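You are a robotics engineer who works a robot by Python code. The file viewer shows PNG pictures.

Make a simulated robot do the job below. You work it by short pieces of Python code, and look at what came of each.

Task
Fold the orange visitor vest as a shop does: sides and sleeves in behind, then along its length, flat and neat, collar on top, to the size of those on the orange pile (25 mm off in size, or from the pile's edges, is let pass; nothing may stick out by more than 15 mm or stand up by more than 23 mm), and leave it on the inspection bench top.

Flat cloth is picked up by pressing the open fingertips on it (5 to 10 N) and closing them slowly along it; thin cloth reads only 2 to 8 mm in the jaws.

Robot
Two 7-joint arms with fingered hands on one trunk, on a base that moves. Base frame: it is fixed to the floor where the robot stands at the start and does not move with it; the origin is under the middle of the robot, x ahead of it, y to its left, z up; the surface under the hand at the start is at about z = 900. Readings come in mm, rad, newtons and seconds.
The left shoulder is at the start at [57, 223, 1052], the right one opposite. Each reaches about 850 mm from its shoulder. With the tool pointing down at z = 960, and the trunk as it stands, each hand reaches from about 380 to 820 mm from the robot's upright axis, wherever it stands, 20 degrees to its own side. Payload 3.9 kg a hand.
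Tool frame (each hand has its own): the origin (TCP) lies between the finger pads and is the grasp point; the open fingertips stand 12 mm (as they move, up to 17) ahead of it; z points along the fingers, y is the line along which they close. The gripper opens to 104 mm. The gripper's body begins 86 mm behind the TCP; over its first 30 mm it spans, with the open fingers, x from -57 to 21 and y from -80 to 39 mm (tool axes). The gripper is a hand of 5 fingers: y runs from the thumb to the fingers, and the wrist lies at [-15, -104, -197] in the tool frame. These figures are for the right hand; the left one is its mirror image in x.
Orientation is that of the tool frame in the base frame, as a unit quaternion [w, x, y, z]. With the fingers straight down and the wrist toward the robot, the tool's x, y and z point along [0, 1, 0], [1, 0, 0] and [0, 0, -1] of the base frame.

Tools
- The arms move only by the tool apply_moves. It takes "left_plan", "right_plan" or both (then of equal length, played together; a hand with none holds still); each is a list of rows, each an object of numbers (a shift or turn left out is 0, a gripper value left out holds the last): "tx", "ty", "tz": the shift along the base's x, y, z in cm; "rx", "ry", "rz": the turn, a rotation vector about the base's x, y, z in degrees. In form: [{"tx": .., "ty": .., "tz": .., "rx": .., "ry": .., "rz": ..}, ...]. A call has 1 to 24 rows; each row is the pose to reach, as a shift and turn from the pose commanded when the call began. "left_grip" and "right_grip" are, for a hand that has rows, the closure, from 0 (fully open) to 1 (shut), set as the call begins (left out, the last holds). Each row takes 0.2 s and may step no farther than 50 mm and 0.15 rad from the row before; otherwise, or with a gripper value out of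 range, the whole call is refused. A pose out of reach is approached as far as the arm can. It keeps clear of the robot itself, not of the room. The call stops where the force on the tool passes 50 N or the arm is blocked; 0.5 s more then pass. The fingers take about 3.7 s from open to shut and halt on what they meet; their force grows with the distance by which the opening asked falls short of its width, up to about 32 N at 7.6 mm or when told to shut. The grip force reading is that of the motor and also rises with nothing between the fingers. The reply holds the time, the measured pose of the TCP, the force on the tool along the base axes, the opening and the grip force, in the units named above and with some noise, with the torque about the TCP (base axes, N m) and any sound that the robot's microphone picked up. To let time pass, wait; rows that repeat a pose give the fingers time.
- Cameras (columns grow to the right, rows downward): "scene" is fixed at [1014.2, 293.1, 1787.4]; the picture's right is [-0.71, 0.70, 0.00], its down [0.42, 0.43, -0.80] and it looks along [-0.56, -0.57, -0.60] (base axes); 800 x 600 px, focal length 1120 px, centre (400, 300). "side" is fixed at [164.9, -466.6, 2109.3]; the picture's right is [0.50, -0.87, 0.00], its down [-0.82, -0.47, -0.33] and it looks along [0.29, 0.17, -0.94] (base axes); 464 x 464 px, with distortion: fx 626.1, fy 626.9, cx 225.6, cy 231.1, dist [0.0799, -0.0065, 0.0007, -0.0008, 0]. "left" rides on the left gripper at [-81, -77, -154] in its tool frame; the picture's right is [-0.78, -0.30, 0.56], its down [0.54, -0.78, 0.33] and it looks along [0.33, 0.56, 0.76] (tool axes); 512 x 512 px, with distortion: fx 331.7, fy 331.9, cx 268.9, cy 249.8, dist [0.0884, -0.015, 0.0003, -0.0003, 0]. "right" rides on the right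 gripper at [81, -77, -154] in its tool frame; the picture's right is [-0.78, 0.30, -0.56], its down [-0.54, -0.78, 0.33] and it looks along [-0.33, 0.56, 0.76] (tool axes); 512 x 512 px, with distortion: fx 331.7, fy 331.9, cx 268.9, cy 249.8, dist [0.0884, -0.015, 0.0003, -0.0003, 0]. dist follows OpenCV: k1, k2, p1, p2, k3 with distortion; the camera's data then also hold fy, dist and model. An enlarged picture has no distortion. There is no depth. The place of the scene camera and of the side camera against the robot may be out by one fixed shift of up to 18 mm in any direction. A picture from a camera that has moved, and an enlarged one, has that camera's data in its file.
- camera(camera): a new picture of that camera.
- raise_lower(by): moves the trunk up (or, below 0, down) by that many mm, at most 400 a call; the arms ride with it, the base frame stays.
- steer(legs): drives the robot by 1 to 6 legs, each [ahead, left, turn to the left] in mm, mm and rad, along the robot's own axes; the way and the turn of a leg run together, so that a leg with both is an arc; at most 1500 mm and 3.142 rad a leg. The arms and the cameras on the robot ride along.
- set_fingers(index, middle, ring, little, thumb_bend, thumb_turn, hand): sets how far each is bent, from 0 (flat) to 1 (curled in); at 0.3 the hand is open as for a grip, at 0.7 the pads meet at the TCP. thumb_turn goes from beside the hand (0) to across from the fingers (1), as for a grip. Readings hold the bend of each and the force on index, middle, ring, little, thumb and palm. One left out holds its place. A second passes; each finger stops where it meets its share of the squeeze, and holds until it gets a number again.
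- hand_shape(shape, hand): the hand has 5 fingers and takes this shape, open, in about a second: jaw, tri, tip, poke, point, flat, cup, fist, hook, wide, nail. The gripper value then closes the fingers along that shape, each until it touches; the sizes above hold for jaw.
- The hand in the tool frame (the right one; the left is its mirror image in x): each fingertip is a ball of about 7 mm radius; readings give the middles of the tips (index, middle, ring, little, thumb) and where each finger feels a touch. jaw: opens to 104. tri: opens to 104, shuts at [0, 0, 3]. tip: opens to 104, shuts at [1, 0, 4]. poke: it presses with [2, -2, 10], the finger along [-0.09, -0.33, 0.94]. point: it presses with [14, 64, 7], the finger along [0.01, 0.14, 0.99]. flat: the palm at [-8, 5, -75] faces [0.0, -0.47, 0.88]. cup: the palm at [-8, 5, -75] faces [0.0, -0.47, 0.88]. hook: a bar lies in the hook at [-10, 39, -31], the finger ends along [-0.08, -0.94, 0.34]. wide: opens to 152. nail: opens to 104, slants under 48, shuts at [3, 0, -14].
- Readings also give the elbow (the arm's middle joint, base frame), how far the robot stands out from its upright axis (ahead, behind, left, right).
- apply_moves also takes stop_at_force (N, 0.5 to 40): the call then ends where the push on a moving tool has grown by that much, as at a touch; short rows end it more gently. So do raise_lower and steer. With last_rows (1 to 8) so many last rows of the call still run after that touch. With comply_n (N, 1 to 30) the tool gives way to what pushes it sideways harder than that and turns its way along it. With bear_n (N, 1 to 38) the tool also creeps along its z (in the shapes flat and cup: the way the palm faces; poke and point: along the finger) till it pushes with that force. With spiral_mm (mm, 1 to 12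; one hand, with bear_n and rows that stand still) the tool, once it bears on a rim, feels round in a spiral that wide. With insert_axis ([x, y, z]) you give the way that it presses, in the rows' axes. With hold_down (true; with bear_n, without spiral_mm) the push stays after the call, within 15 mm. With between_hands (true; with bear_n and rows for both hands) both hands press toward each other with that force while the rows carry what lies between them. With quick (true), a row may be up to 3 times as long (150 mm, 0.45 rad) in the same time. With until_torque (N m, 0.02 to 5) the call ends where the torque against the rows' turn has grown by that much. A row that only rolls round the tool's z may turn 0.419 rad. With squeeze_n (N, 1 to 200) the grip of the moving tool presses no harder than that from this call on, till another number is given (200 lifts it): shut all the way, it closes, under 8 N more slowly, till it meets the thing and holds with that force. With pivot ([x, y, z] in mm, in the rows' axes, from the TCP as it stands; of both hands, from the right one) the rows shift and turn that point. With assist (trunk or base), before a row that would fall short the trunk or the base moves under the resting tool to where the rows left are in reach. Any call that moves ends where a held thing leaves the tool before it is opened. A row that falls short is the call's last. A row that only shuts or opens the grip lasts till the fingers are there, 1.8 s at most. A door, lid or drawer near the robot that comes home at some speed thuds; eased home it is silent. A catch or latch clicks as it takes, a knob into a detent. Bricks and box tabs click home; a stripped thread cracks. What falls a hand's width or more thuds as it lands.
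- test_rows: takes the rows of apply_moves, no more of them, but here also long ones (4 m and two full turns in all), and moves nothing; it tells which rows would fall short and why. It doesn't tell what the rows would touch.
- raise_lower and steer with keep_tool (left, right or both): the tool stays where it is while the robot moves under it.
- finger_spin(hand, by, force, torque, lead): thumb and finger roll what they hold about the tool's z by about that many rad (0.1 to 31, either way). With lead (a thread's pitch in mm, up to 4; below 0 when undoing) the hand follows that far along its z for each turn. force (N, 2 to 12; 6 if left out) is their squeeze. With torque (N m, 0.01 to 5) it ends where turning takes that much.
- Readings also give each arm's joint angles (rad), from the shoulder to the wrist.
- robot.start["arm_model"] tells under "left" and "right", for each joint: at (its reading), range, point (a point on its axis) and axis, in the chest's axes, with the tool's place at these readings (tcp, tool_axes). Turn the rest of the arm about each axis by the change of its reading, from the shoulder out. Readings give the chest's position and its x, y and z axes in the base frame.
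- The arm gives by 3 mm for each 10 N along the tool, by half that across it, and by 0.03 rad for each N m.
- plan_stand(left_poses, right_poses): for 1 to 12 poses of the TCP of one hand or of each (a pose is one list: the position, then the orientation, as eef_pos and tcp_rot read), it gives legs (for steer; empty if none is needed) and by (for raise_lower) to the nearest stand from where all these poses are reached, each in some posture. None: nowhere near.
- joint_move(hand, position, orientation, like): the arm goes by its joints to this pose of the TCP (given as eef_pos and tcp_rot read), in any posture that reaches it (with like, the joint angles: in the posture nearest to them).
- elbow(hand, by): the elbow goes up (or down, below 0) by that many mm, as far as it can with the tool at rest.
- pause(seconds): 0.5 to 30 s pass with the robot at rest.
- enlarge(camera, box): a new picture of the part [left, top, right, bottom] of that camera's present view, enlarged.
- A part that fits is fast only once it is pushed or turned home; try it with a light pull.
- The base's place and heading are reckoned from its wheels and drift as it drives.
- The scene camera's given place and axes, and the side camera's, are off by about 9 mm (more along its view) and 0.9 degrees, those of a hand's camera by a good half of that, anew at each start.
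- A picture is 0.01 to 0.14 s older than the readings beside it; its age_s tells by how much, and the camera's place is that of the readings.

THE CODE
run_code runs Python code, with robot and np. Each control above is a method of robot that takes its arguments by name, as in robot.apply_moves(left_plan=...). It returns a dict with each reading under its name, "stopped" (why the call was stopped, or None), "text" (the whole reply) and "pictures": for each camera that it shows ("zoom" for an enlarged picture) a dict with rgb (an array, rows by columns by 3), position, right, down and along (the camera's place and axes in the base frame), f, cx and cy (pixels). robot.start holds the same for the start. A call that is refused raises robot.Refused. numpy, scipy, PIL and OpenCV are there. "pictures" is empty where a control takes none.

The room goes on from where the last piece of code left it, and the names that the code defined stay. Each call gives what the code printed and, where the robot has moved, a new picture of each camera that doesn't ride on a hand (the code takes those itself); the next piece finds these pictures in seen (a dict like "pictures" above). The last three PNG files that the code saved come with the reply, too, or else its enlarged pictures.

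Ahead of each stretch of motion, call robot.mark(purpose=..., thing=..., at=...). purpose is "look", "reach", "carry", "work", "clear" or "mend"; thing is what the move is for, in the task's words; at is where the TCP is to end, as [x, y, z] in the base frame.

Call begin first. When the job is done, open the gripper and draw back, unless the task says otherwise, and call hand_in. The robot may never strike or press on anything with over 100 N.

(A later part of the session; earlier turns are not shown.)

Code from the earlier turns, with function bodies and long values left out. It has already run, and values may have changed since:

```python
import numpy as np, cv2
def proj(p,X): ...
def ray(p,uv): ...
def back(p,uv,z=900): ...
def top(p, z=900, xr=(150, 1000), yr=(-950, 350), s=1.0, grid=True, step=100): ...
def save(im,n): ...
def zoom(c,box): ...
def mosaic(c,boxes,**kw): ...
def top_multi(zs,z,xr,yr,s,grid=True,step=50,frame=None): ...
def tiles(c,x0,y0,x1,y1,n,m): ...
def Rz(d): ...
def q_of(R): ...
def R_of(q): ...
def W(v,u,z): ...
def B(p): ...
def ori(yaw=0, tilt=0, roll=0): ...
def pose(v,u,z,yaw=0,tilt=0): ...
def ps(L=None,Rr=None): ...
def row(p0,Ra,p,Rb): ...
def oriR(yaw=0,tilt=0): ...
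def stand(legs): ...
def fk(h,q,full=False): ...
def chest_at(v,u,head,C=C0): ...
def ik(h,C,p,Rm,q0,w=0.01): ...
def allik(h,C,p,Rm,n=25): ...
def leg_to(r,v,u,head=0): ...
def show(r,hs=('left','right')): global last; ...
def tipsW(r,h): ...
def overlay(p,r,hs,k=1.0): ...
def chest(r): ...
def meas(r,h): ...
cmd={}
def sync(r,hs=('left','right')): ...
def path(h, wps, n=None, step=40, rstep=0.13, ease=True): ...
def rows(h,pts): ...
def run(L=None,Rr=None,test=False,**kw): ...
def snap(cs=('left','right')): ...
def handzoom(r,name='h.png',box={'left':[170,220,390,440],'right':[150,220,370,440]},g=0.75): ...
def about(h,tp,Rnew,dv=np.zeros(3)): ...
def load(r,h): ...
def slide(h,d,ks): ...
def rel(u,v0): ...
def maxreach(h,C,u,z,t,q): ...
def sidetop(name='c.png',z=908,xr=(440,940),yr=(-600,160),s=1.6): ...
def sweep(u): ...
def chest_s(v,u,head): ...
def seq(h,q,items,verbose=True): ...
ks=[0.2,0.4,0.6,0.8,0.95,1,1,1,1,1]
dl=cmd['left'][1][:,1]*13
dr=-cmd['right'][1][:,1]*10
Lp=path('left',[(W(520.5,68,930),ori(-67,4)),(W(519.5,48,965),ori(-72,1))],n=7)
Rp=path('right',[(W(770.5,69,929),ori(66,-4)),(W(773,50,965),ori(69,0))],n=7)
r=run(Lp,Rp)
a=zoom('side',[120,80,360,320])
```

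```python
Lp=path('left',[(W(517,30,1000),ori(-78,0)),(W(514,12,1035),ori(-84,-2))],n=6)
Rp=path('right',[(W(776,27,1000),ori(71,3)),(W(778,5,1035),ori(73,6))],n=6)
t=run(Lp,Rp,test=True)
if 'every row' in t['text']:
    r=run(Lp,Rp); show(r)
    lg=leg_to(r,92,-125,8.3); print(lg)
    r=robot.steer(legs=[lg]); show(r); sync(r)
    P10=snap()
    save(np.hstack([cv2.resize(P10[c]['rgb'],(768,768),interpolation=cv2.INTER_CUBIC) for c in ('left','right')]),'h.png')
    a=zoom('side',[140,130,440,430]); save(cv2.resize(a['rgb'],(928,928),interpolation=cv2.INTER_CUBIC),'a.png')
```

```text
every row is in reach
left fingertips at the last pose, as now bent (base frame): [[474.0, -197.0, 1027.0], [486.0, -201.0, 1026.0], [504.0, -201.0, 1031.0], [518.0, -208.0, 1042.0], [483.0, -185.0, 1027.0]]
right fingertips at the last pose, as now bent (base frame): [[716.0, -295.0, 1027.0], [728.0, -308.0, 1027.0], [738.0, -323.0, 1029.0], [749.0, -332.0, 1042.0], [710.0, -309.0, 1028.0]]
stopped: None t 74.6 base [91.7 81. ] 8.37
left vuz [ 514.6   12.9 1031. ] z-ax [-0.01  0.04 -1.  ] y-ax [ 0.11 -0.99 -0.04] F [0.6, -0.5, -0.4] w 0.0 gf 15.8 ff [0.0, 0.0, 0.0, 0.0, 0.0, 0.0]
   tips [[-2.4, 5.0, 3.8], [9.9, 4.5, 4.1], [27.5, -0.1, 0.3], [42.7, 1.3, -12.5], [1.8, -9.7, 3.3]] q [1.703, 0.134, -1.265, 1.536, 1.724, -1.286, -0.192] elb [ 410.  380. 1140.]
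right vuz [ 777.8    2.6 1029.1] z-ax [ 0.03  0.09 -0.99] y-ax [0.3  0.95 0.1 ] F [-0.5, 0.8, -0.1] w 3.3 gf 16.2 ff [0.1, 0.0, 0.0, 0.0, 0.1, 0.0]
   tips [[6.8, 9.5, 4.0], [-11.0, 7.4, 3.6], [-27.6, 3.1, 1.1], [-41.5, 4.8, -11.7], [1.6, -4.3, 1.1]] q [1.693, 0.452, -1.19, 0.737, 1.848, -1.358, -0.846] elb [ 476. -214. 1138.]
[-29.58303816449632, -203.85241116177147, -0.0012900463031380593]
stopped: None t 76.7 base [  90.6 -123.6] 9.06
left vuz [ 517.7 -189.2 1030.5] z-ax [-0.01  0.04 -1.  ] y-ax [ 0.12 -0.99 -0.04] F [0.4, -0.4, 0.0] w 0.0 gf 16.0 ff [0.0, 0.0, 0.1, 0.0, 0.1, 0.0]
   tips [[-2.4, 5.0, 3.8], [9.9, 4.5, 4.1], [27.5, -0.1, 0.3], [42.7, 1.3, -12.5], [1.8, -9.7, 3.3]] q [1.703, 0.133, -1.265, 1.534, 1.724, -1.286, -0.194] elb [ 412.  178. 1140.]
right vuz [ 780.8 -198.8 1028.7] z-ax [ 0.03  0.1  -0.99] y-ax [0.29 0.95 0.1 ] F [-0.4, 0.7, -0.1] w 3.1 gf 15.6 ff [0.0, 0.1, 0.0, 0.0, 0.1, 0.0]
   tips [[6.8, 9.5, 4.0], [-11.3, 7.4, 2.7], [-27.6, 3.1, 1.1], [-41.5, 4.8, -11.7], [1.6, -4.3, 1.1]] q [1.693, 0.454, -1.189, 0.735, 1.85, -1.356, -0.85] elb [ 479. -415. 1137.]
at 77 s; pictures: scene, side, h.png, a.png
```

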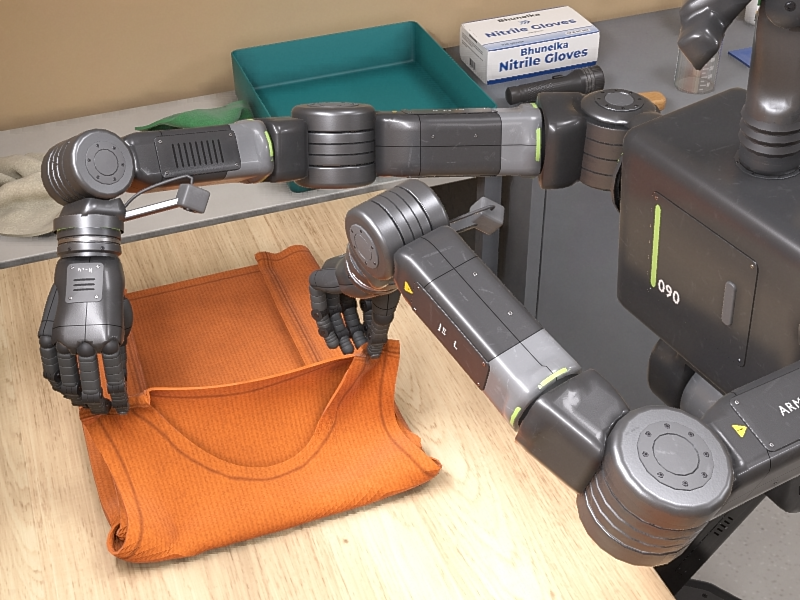

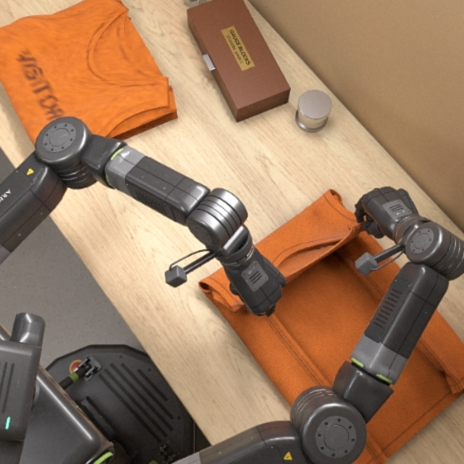

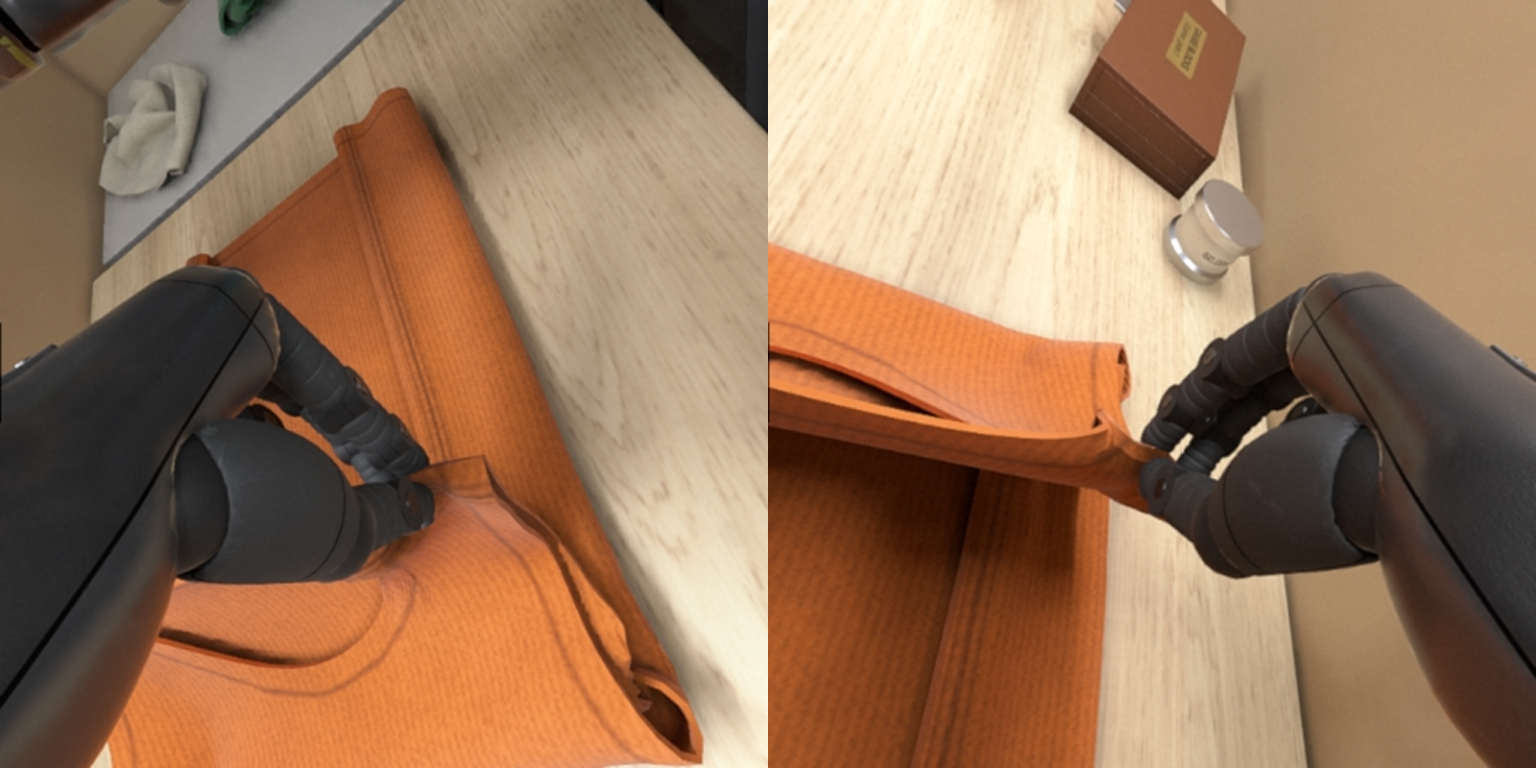

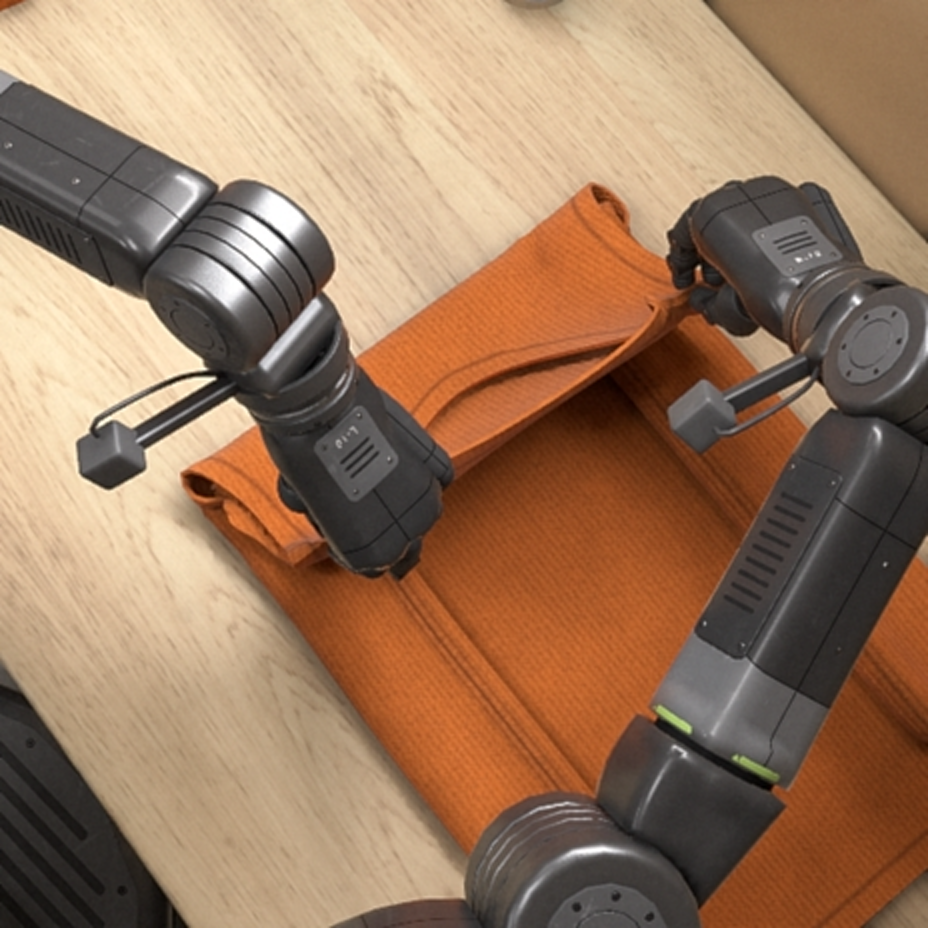

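```python
Lp=path('left',[(W(517,-200,1062),ori(-87,-5))],n=3)
Rp=path('right',[(W(781,-210,1062),ori(76,10))],n=3)
r=run(Lp,Rp); show(r)
lg=leg_to(r,92,-275,8.3); print(lg)
r=robot.steer(legs=[lg]); show(r); sync(r)
P10=snap()
save(np.hstack([cv2.resize(P10[c]['rgb'],(768,768),interpolation=cv2.INTER_CUBIC) for c in ('left','right')]),'h.png')
a=zoom('scene',[20,240,460,570]); save(a['rgb'],'a.png')
zs=sidetop(z=910,yr=(-600,0),s=2)
```

```text
stopped: None t 78.0 base [  90.7 -123.5] 9.06
left vuz [ 516.6 -199.3 1062.2] z-ax [-0.    0.08 -1.  ] y-ax [ 0.05 -0.99 -0.08] F [0.4, -0.5, -0.1] w 0.0 gf 15.8 ff [0.1, 0.0, 0.0, 0.0, 0.1, 0.1]
   tips [[-2.4, 5.0, 3.8], [9.9, 4.5, 4.1], [27.5, -0.1, 0.3], [42.7, 1.3, -12.5], [1.8, -9.7, 3.3]] q [1.772, 0.052, -1.234, 1.424, 1.78, -1.379, -0.262] elb [ 414.  153. 1163.]
right vuz [ 780.8 -209.3 1062.2] z-ax [ 0.04  0.17 -0.98] y-ax [0.24 0.95 0.17] F [-0.6, 0.8, -0.4] w 3.1 gf 15.9 ff [0.0, 0.0, 0.1, 0.1, 0.0, 0.0]
   tips [[6.8, 9.5, 4.0], [-11.3, 7.4, 2.7], [-27.6, 3.1, 1.1], [-41.5, 4.8, -11.7], [1.6, -4.3, 1.1]] q [1.726, 0.454, -1.127, 0.661, 1.894, -1.422, -0.939] elb [ 478. -416. 1148.]
[-21.5439210996464, -149.97636851908712, -0.01329004630313807]
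stopped: None t 80.4 base [  90.8 -271.3] 8.03
left vuz [ 516.1 -354.4 1062.6] z-ax [ 0.    0.09 -1.  ] y-ax [ 0.04 -0.99 -0.09] F [0.6, -0.6, 0.0] w 0.0 gf 16.3 ff [0.1, 0.0, 0.0, 0.1, 0.1, 0.0]
   tips [[-2.4, 5.0, 3.8], [9.9, 4.5, 4.1], [27.5, -0.1, 0.3], [42.7, 1.3, -12.5], [1.8, -9.7, 3.3]] q [1.773, 0.051, -1.234, 1.421, 1.78, -1.382, -0.262] elb [ 419.   -2. 1164.]
right vuz [ 779.6 -367.5 1062. ] z-ax [ 0.04  0.17 -0.98] y-ax [0.25 0.95 0.17] F [-0.4, 1.0, -0.1] w 3.1 gf 16.2 ff [0.0, 0.1, 0.0, 0.1, 0.0, 0.1]
   tips [[6.8, 9.5, 4.0], [-11.3, 7.4, 2.7], [-27.6, 3.1, 1.1], [-41.5, 4.8, -11.7], [1.6, -4.3, 1.1]] q [1.726, 0.447, -1.126, 0.649, 1.897, -1.429, -0.949] elb [ 475. -569. 1149.]
at 81 s; pictures: scene, side, h.png, a.png, c.png
```

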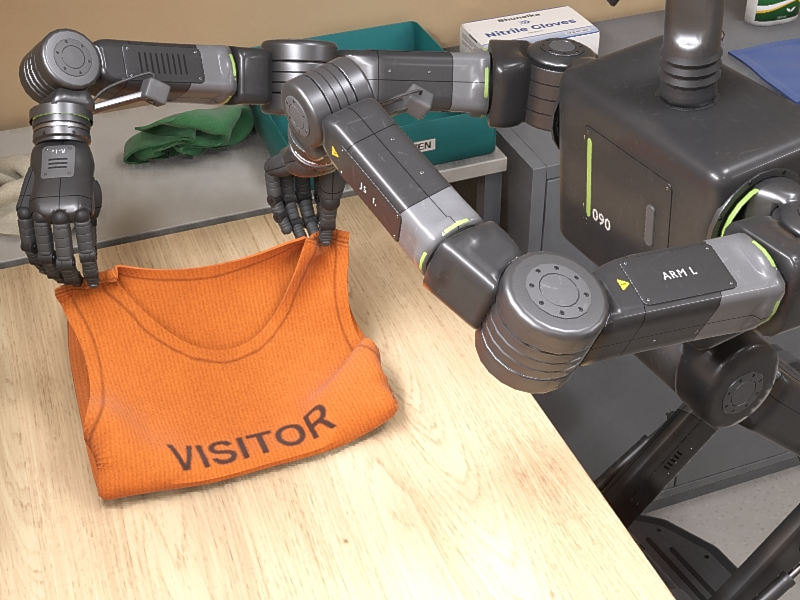

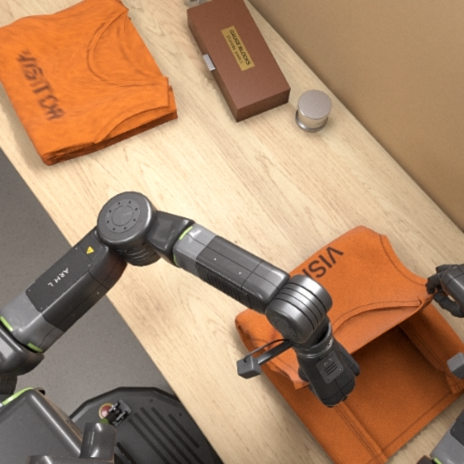

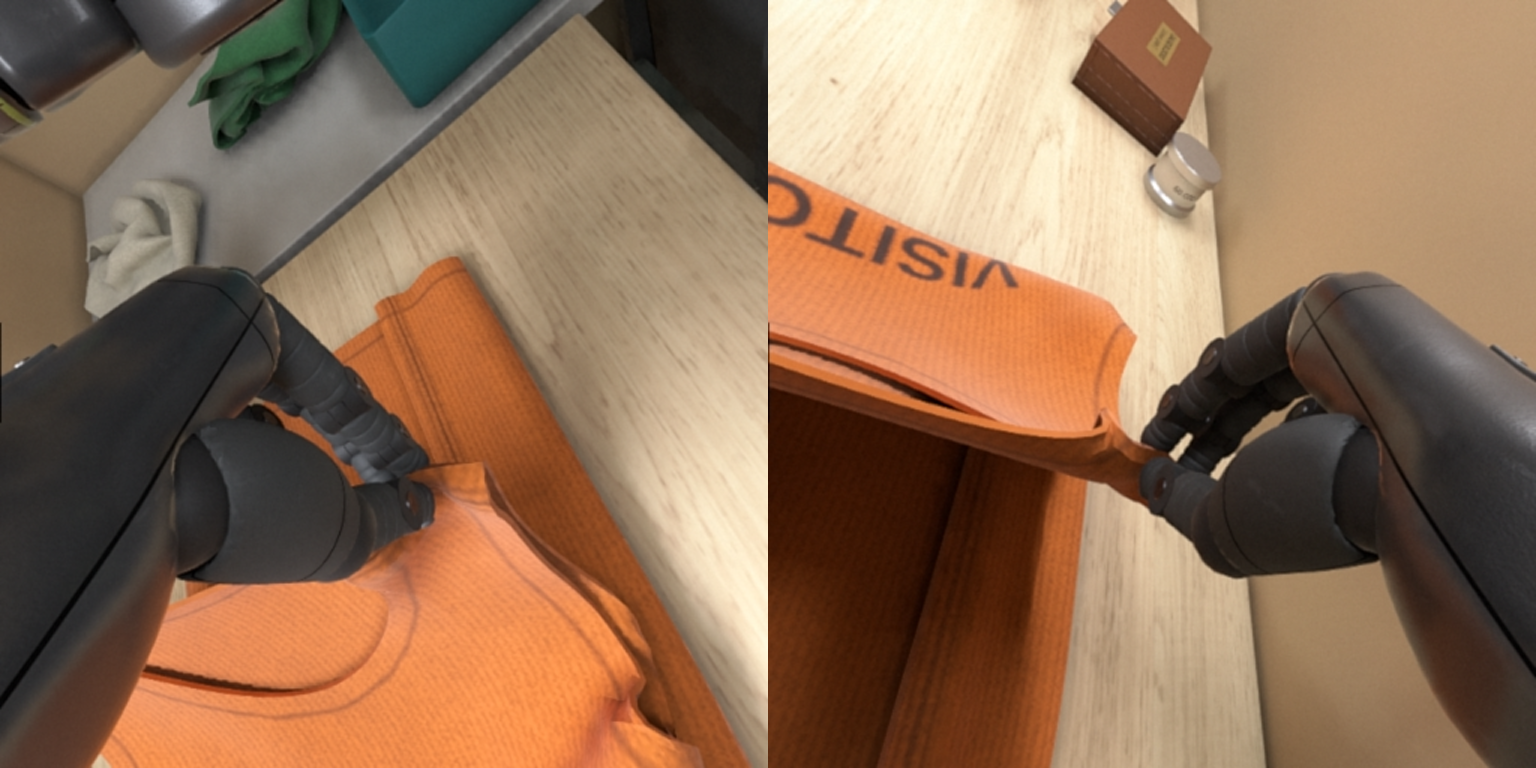

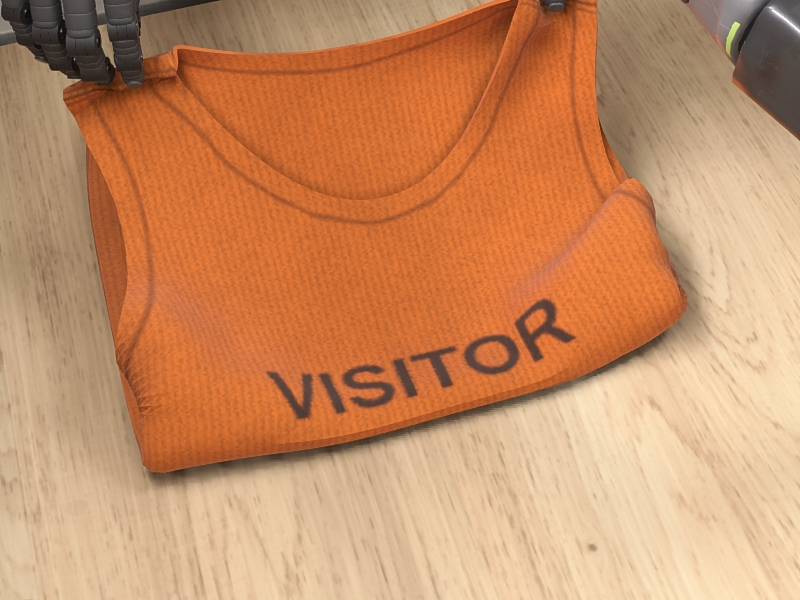

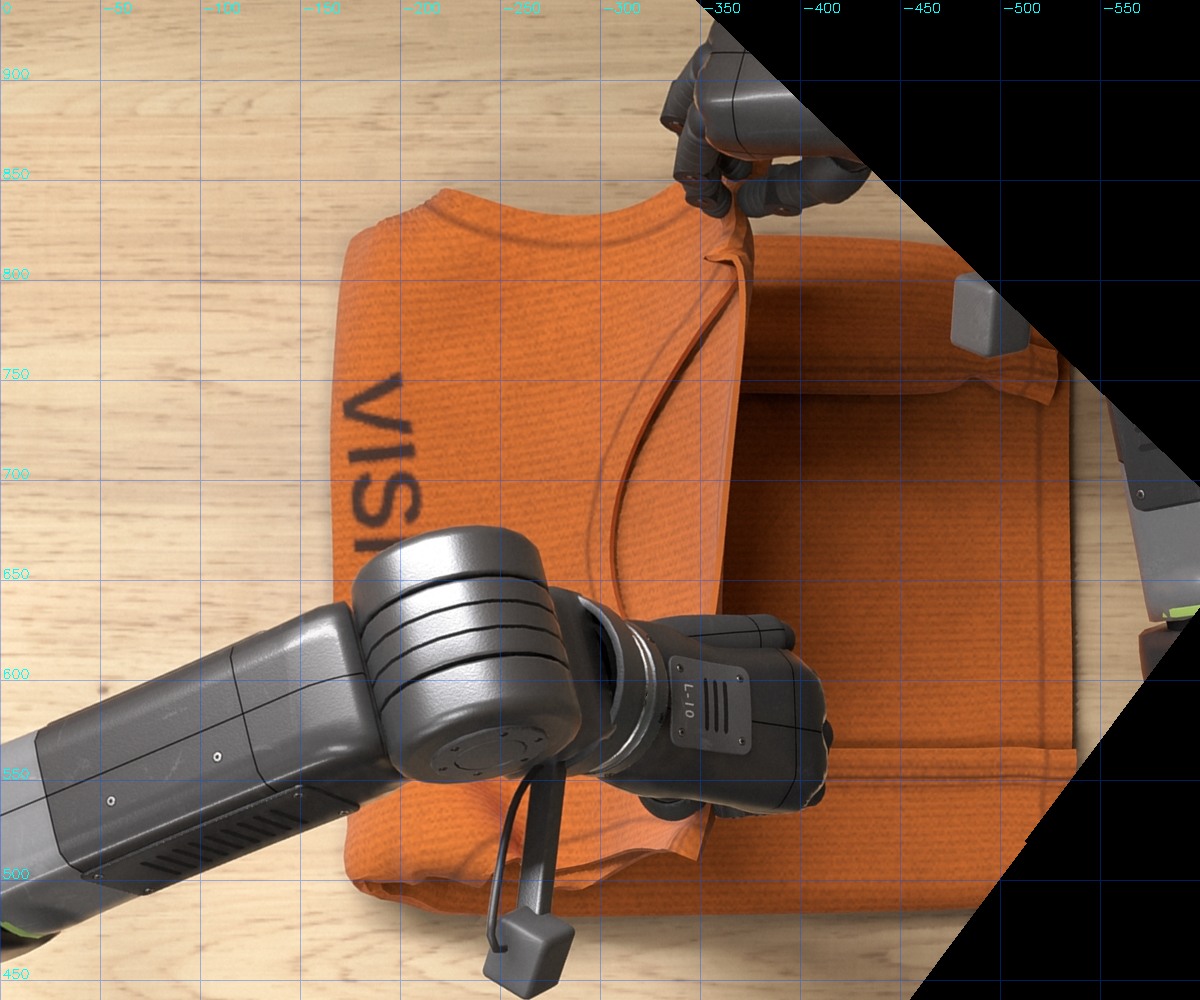

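```python
lg=leg_to(last,92,-336,8.0); print(lg)
r=robot.steer(legs=[lg]); show(r); sync(r)
Lp=path('left',[(W(516,-450,1027),ori(-91,-9)),(W(515,-476,988),ori(-94,-13)),(W(515,-491,958),ori(-97,-16))],n=10)
Rp=path('right',[(W(780,-462,1027),ori(77,15)),(W(780,-487,988),ori(78,19)),(W(780,-502,958),ori(79,22))],n=10)
t=run(Lp,Rp,test=True)
C=chest(r); q=np.array(r['right_joint angles'])
for p,Rm in Rp: q,e,er,pts=ik('right',C,p,Rm,q); print(pts[3].round(),end=' ')
```

```text
[-7.842935865842, -64.24302179384148, -0.00052603405912105]
stopped: None t 82.4 base [  94.3 -334.8] 8.2
left vuz [ 517.4 -417.6 1062.5] z-ax [ 0.    0.09 -1.  ] y-ax [ 0.04 -0.99 -0.09] F [1.1, -0.2, -0.1] w 0.0 gf 16.1 ff [0.1, 0.0, 0.0, 0.1, 0.0, 0.0]
   tips [[-2.4, 5.0, 3.8], [9.9, 4.5, 4.1], [27.5, -0.1, 0.3], [42.7, 1.3, -12.5], [1.8, -9.7, 3.3]] q [1.773, 0.051, -1.234, 1.421, 1.78, -1.384, -0.262] elb [ 420.  -65. 1164.]
right vuz [ 781.  -431.  1061.9] z-ax [ 0.04  0.17 -0.98] y-ax [0.25 0.95 0.17] F [-0.6, 0.7, 0.0] w 1.2 gf 16.0 ff [0.0, 0.1, 0.0, 0.0, 0.0, 0.1]
   tips [[5.0, 10.9, 4.9], [-10.8, 5.7, 2.7], [-27.7, 2.1, 1.2], [-42.8, 3.9, -11.9], [1.2, -4.0, 0.9]] q [1.726, 0.447, -1.126, 0.649, 1.897, -1.429, -0.949] elb [ 477. -632. 1149.]
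every row is in reach
left fingertips at the last pose, as now bent (base frame): [[273.0, -658.0, 953.0], [284.0, -665.0, 953.0], [300.0, -670.0, 958.0], [311.0, -682.0, 969.0], [283.0, -648.0, 957.0]]
right fingertips at the last pose, as now bent (base frame): [[515.0, -758.0, 958.0], [527.0, -773.0, 958.0], [539.0, -785.0, 958.0], [549.0, -796.0, 971.0], [511.0, -773.0, 955.0]]
[ 477. -638. 1142.] [ 475. -646. 1134.] [ 473. -654. 1126.] [ 470. -662. 1117.] [ 467. -669. 1109.] [ 465. -674. 1101.] [ 463. -677. 1093.] [ 462. -679. 1086.] [ 461. -679. 1081.] [ 460. -679. 1077.]
at 83 s; pictures: scene, side
```

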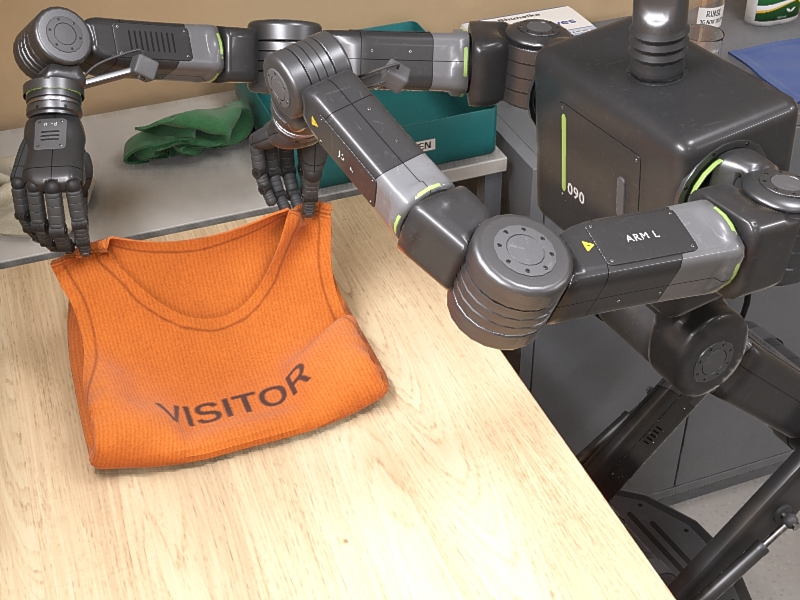

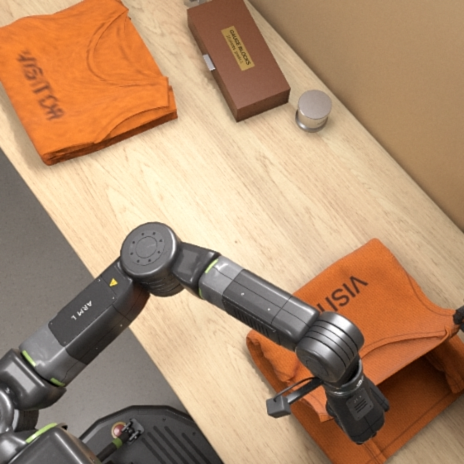

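```python
z0=handzoom(last,'b.png',box={'left':[110,150,470,510],'right':[70,150,430,510]})
r=run(Lp,Rp); show(r)
P11=snap()
save(np.hstack([cv2.resize(P11[c]['rgb'],(768,768),interpolation=cv2.INTER_CUBIC) for c in ('left','right')]),'h.png')
zs=sidetop(z=915,yr=(-600,-100),s=2)
```

```text
stopped: None t 86.3 base [  94.4 -334.6] 8.2
left vuz [ 515.  -490.5  958.1] z-ax [ 0.04  0.27 -0.96] y-ax [-0.11 -0.96 -0.27] F [0.7, -0.6, -0.2] w 0.0 gf 16.1 ff [0.1, 0.1, 0.1, 0.0, 0.1, 0.0]
   tips [[-2.4, 5.0, 3.8], [9.9, 4.5, 4.1], [27.5, -0.1, 0.3], [42.7, 1.3, -12.5], [1.8, -9.7, 3.3]] q [1.796, -0.244, -1.555, 1.145, 1.857, -1.271, -0.457] elb [ 419. -163. 1164.]
right vuz [ 779.9 -501.5  958.3] z-ax [ 0.07  0.37 -0.93] y-ax [0.17 0.91 0.38] F [-0.2, 0.9, 0.0] w 0.0 gf 16.1 ff [0.1, 0.0, 0.1, 0.1, 0.0, 0.0]
   tips [[7.4, 11.6, 5.3], [-11.4, 0.3, 0.7], [-28.1, 0.5, 1.2], [-42.9, 2.6, -12.1], [1.8, -2.5, 2.0]] q [1.447, 0.593, -0.955, 0.632, 2.051, -1.405, -1.311] elb [ 458. -679. 1073.]
at 87 s; pictures: scene, side, b.png, h.png, c.png
```

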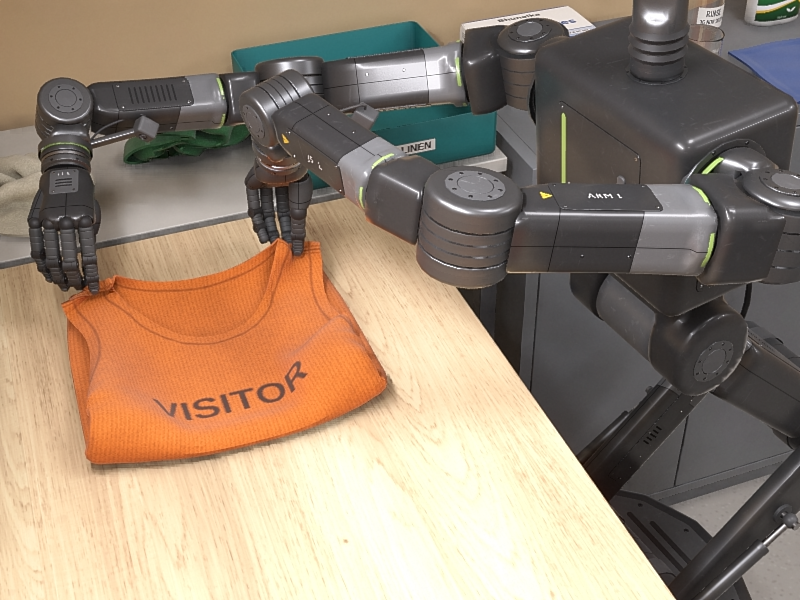

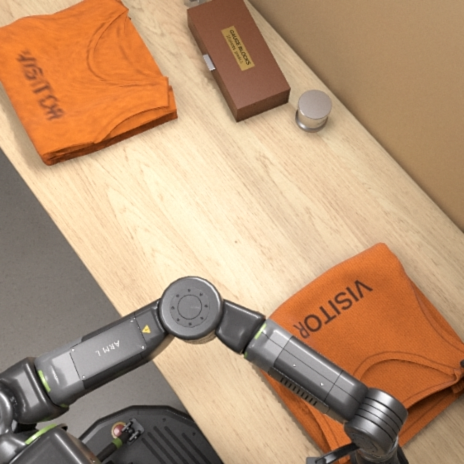

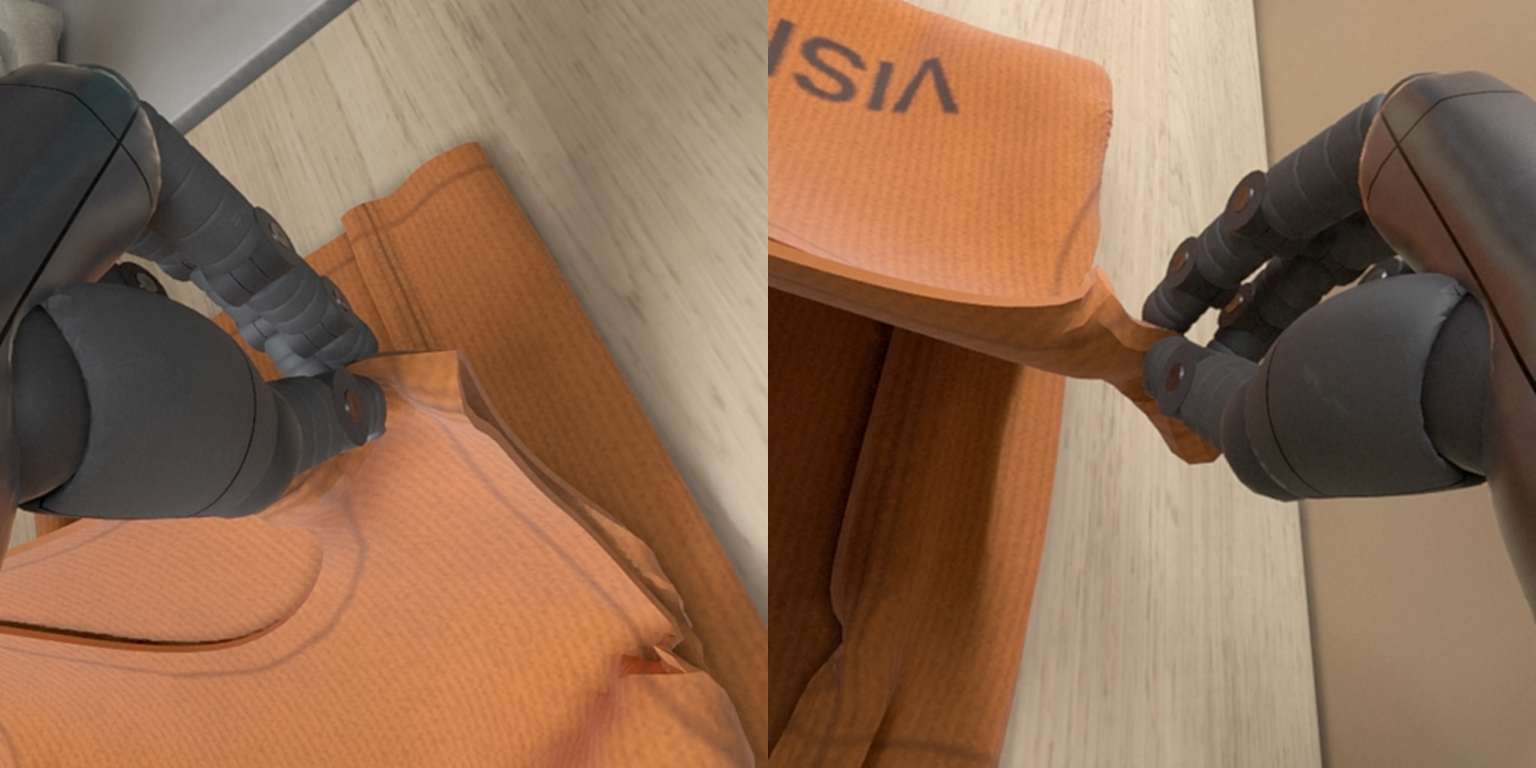

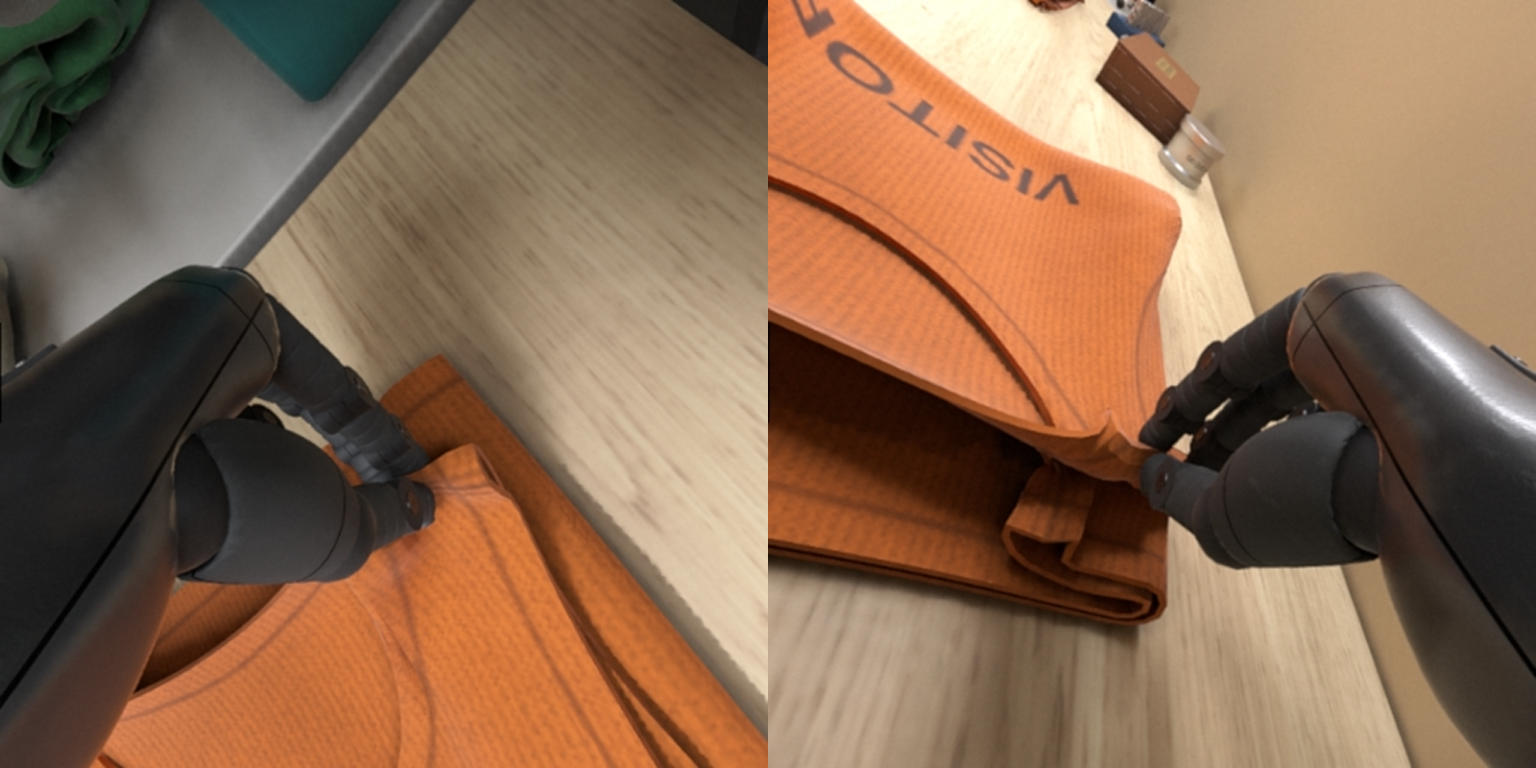

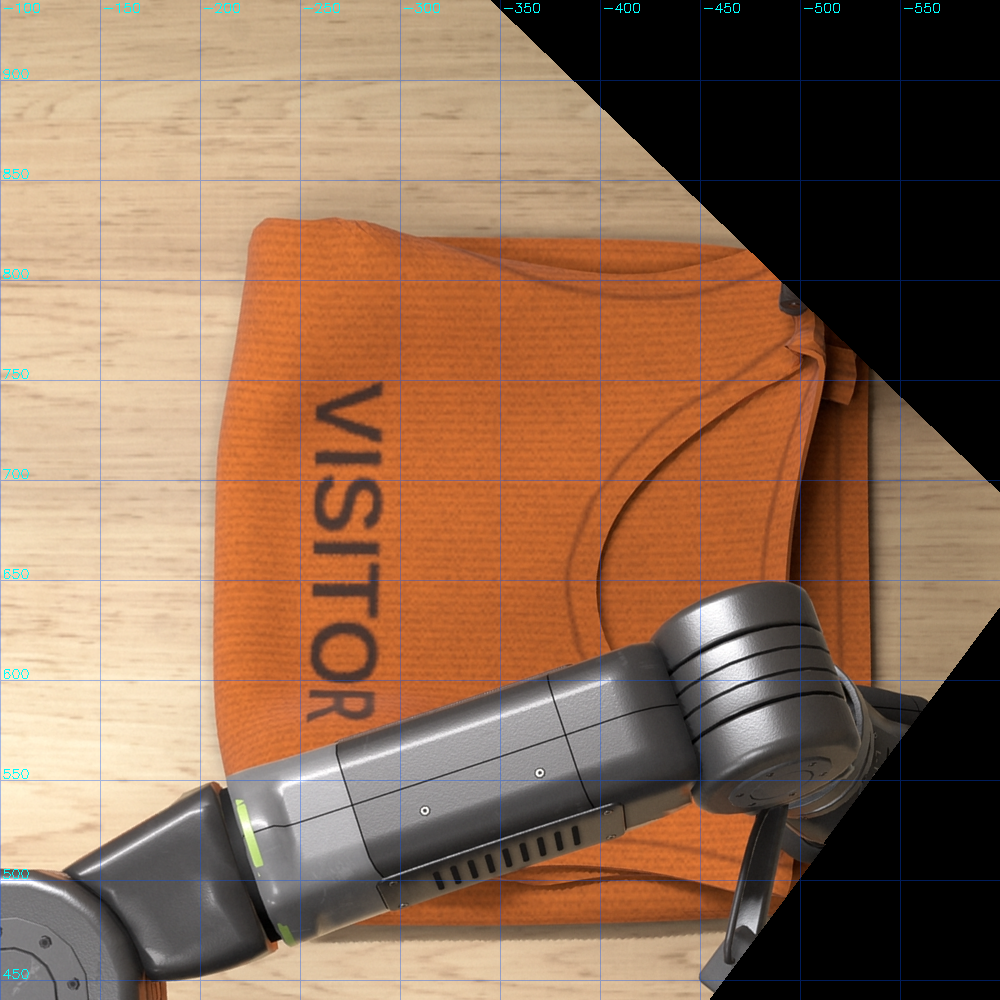

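```python
Lp=path('left',[(W(514.5,-503,938),ori(-99,-18))],n=4)
Rp=path('right',[(W(781,-514,941),ori(79,22))],n=4)
t=run(Lp,Rp,test=True)
if 'every row' in t['text']:
    r=run(Lp,Rp); show(r)
    zz=handzoom(r,'b.png',box={'left':[110,150,470,510],'right':[70,150,430,510]})
    a=zoom('scene',[20,210,420,510]); save(a['rgb'],'a.png')
    zs=sidetop(z=925,yr=(-600,-100),s=2)
```

```text
every row is in reach
left fingertips at the last pose, as now bent (base frame): [[267.0, -669.0, 933.0], [278.0, -676.0, 933.0], [295.0, -682.0, 938.0], [304.0, -694.0, 949.0], [278.0, -659.0, 937.0]]
right fingertips at the last pose, as now bent (base frame): [[512.0, -769.0, 941.0], [521.0, -788.0, 941.0], [535.0, -797.0, 941.0], [545.0, -808.0, 954.0], [508.0, -783.0, 938.0]]
stopped: None t 88.5 base [  94.4 -334.6] 8.2
left vuz [ 514.4 -503.1  938. ] z-ax [ 0.05  0.3  -0.95] y-ax [-0.15 -0.94 -0.31] F [0.7, -0.3, 0.0] w 0.0 gf 16.0 ff [0.0, 0.1, 0.0, 0.1, 0.0, 0.0]
   tips [[-2.4, 5.0, 3.8], [9.9, 4.5, 4.1], [27.5, -0.1, 0.3], [42.7, 1.3, -12.5], [1.8, -9.7, 3.3]] q [1.768, -0.316, -1.578, 1.063, 1.84, -1.29, -0.51] elb [ 415. -186. 1153.]
right vuz [ 780.8 -514.1  941.7] z-ax [ 0.07  0.37 -0.93] y-ax [0.17 0.91 0.38] F [0.0, 1.6, 0.5] w 0.0 gf 16.2 ff [0.1, 0.0, 0.1, 0.0, 0.0, 0.0]
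   tips [[7.4, 11.6, 5.3], [-11.4, 0.3, 0.7], [-28.1, 0.5, 1.2], [-42.9, 2.6, -12.1], [1.8, -2.5, 2.0]] q [1.431, 0.586, -0.944, 0.576, 2.049, -1.424, -1.37] elb [ 457. -678. 1068.]
at 89 s; pictures: scene, side, b.png, a.png, c.png
```

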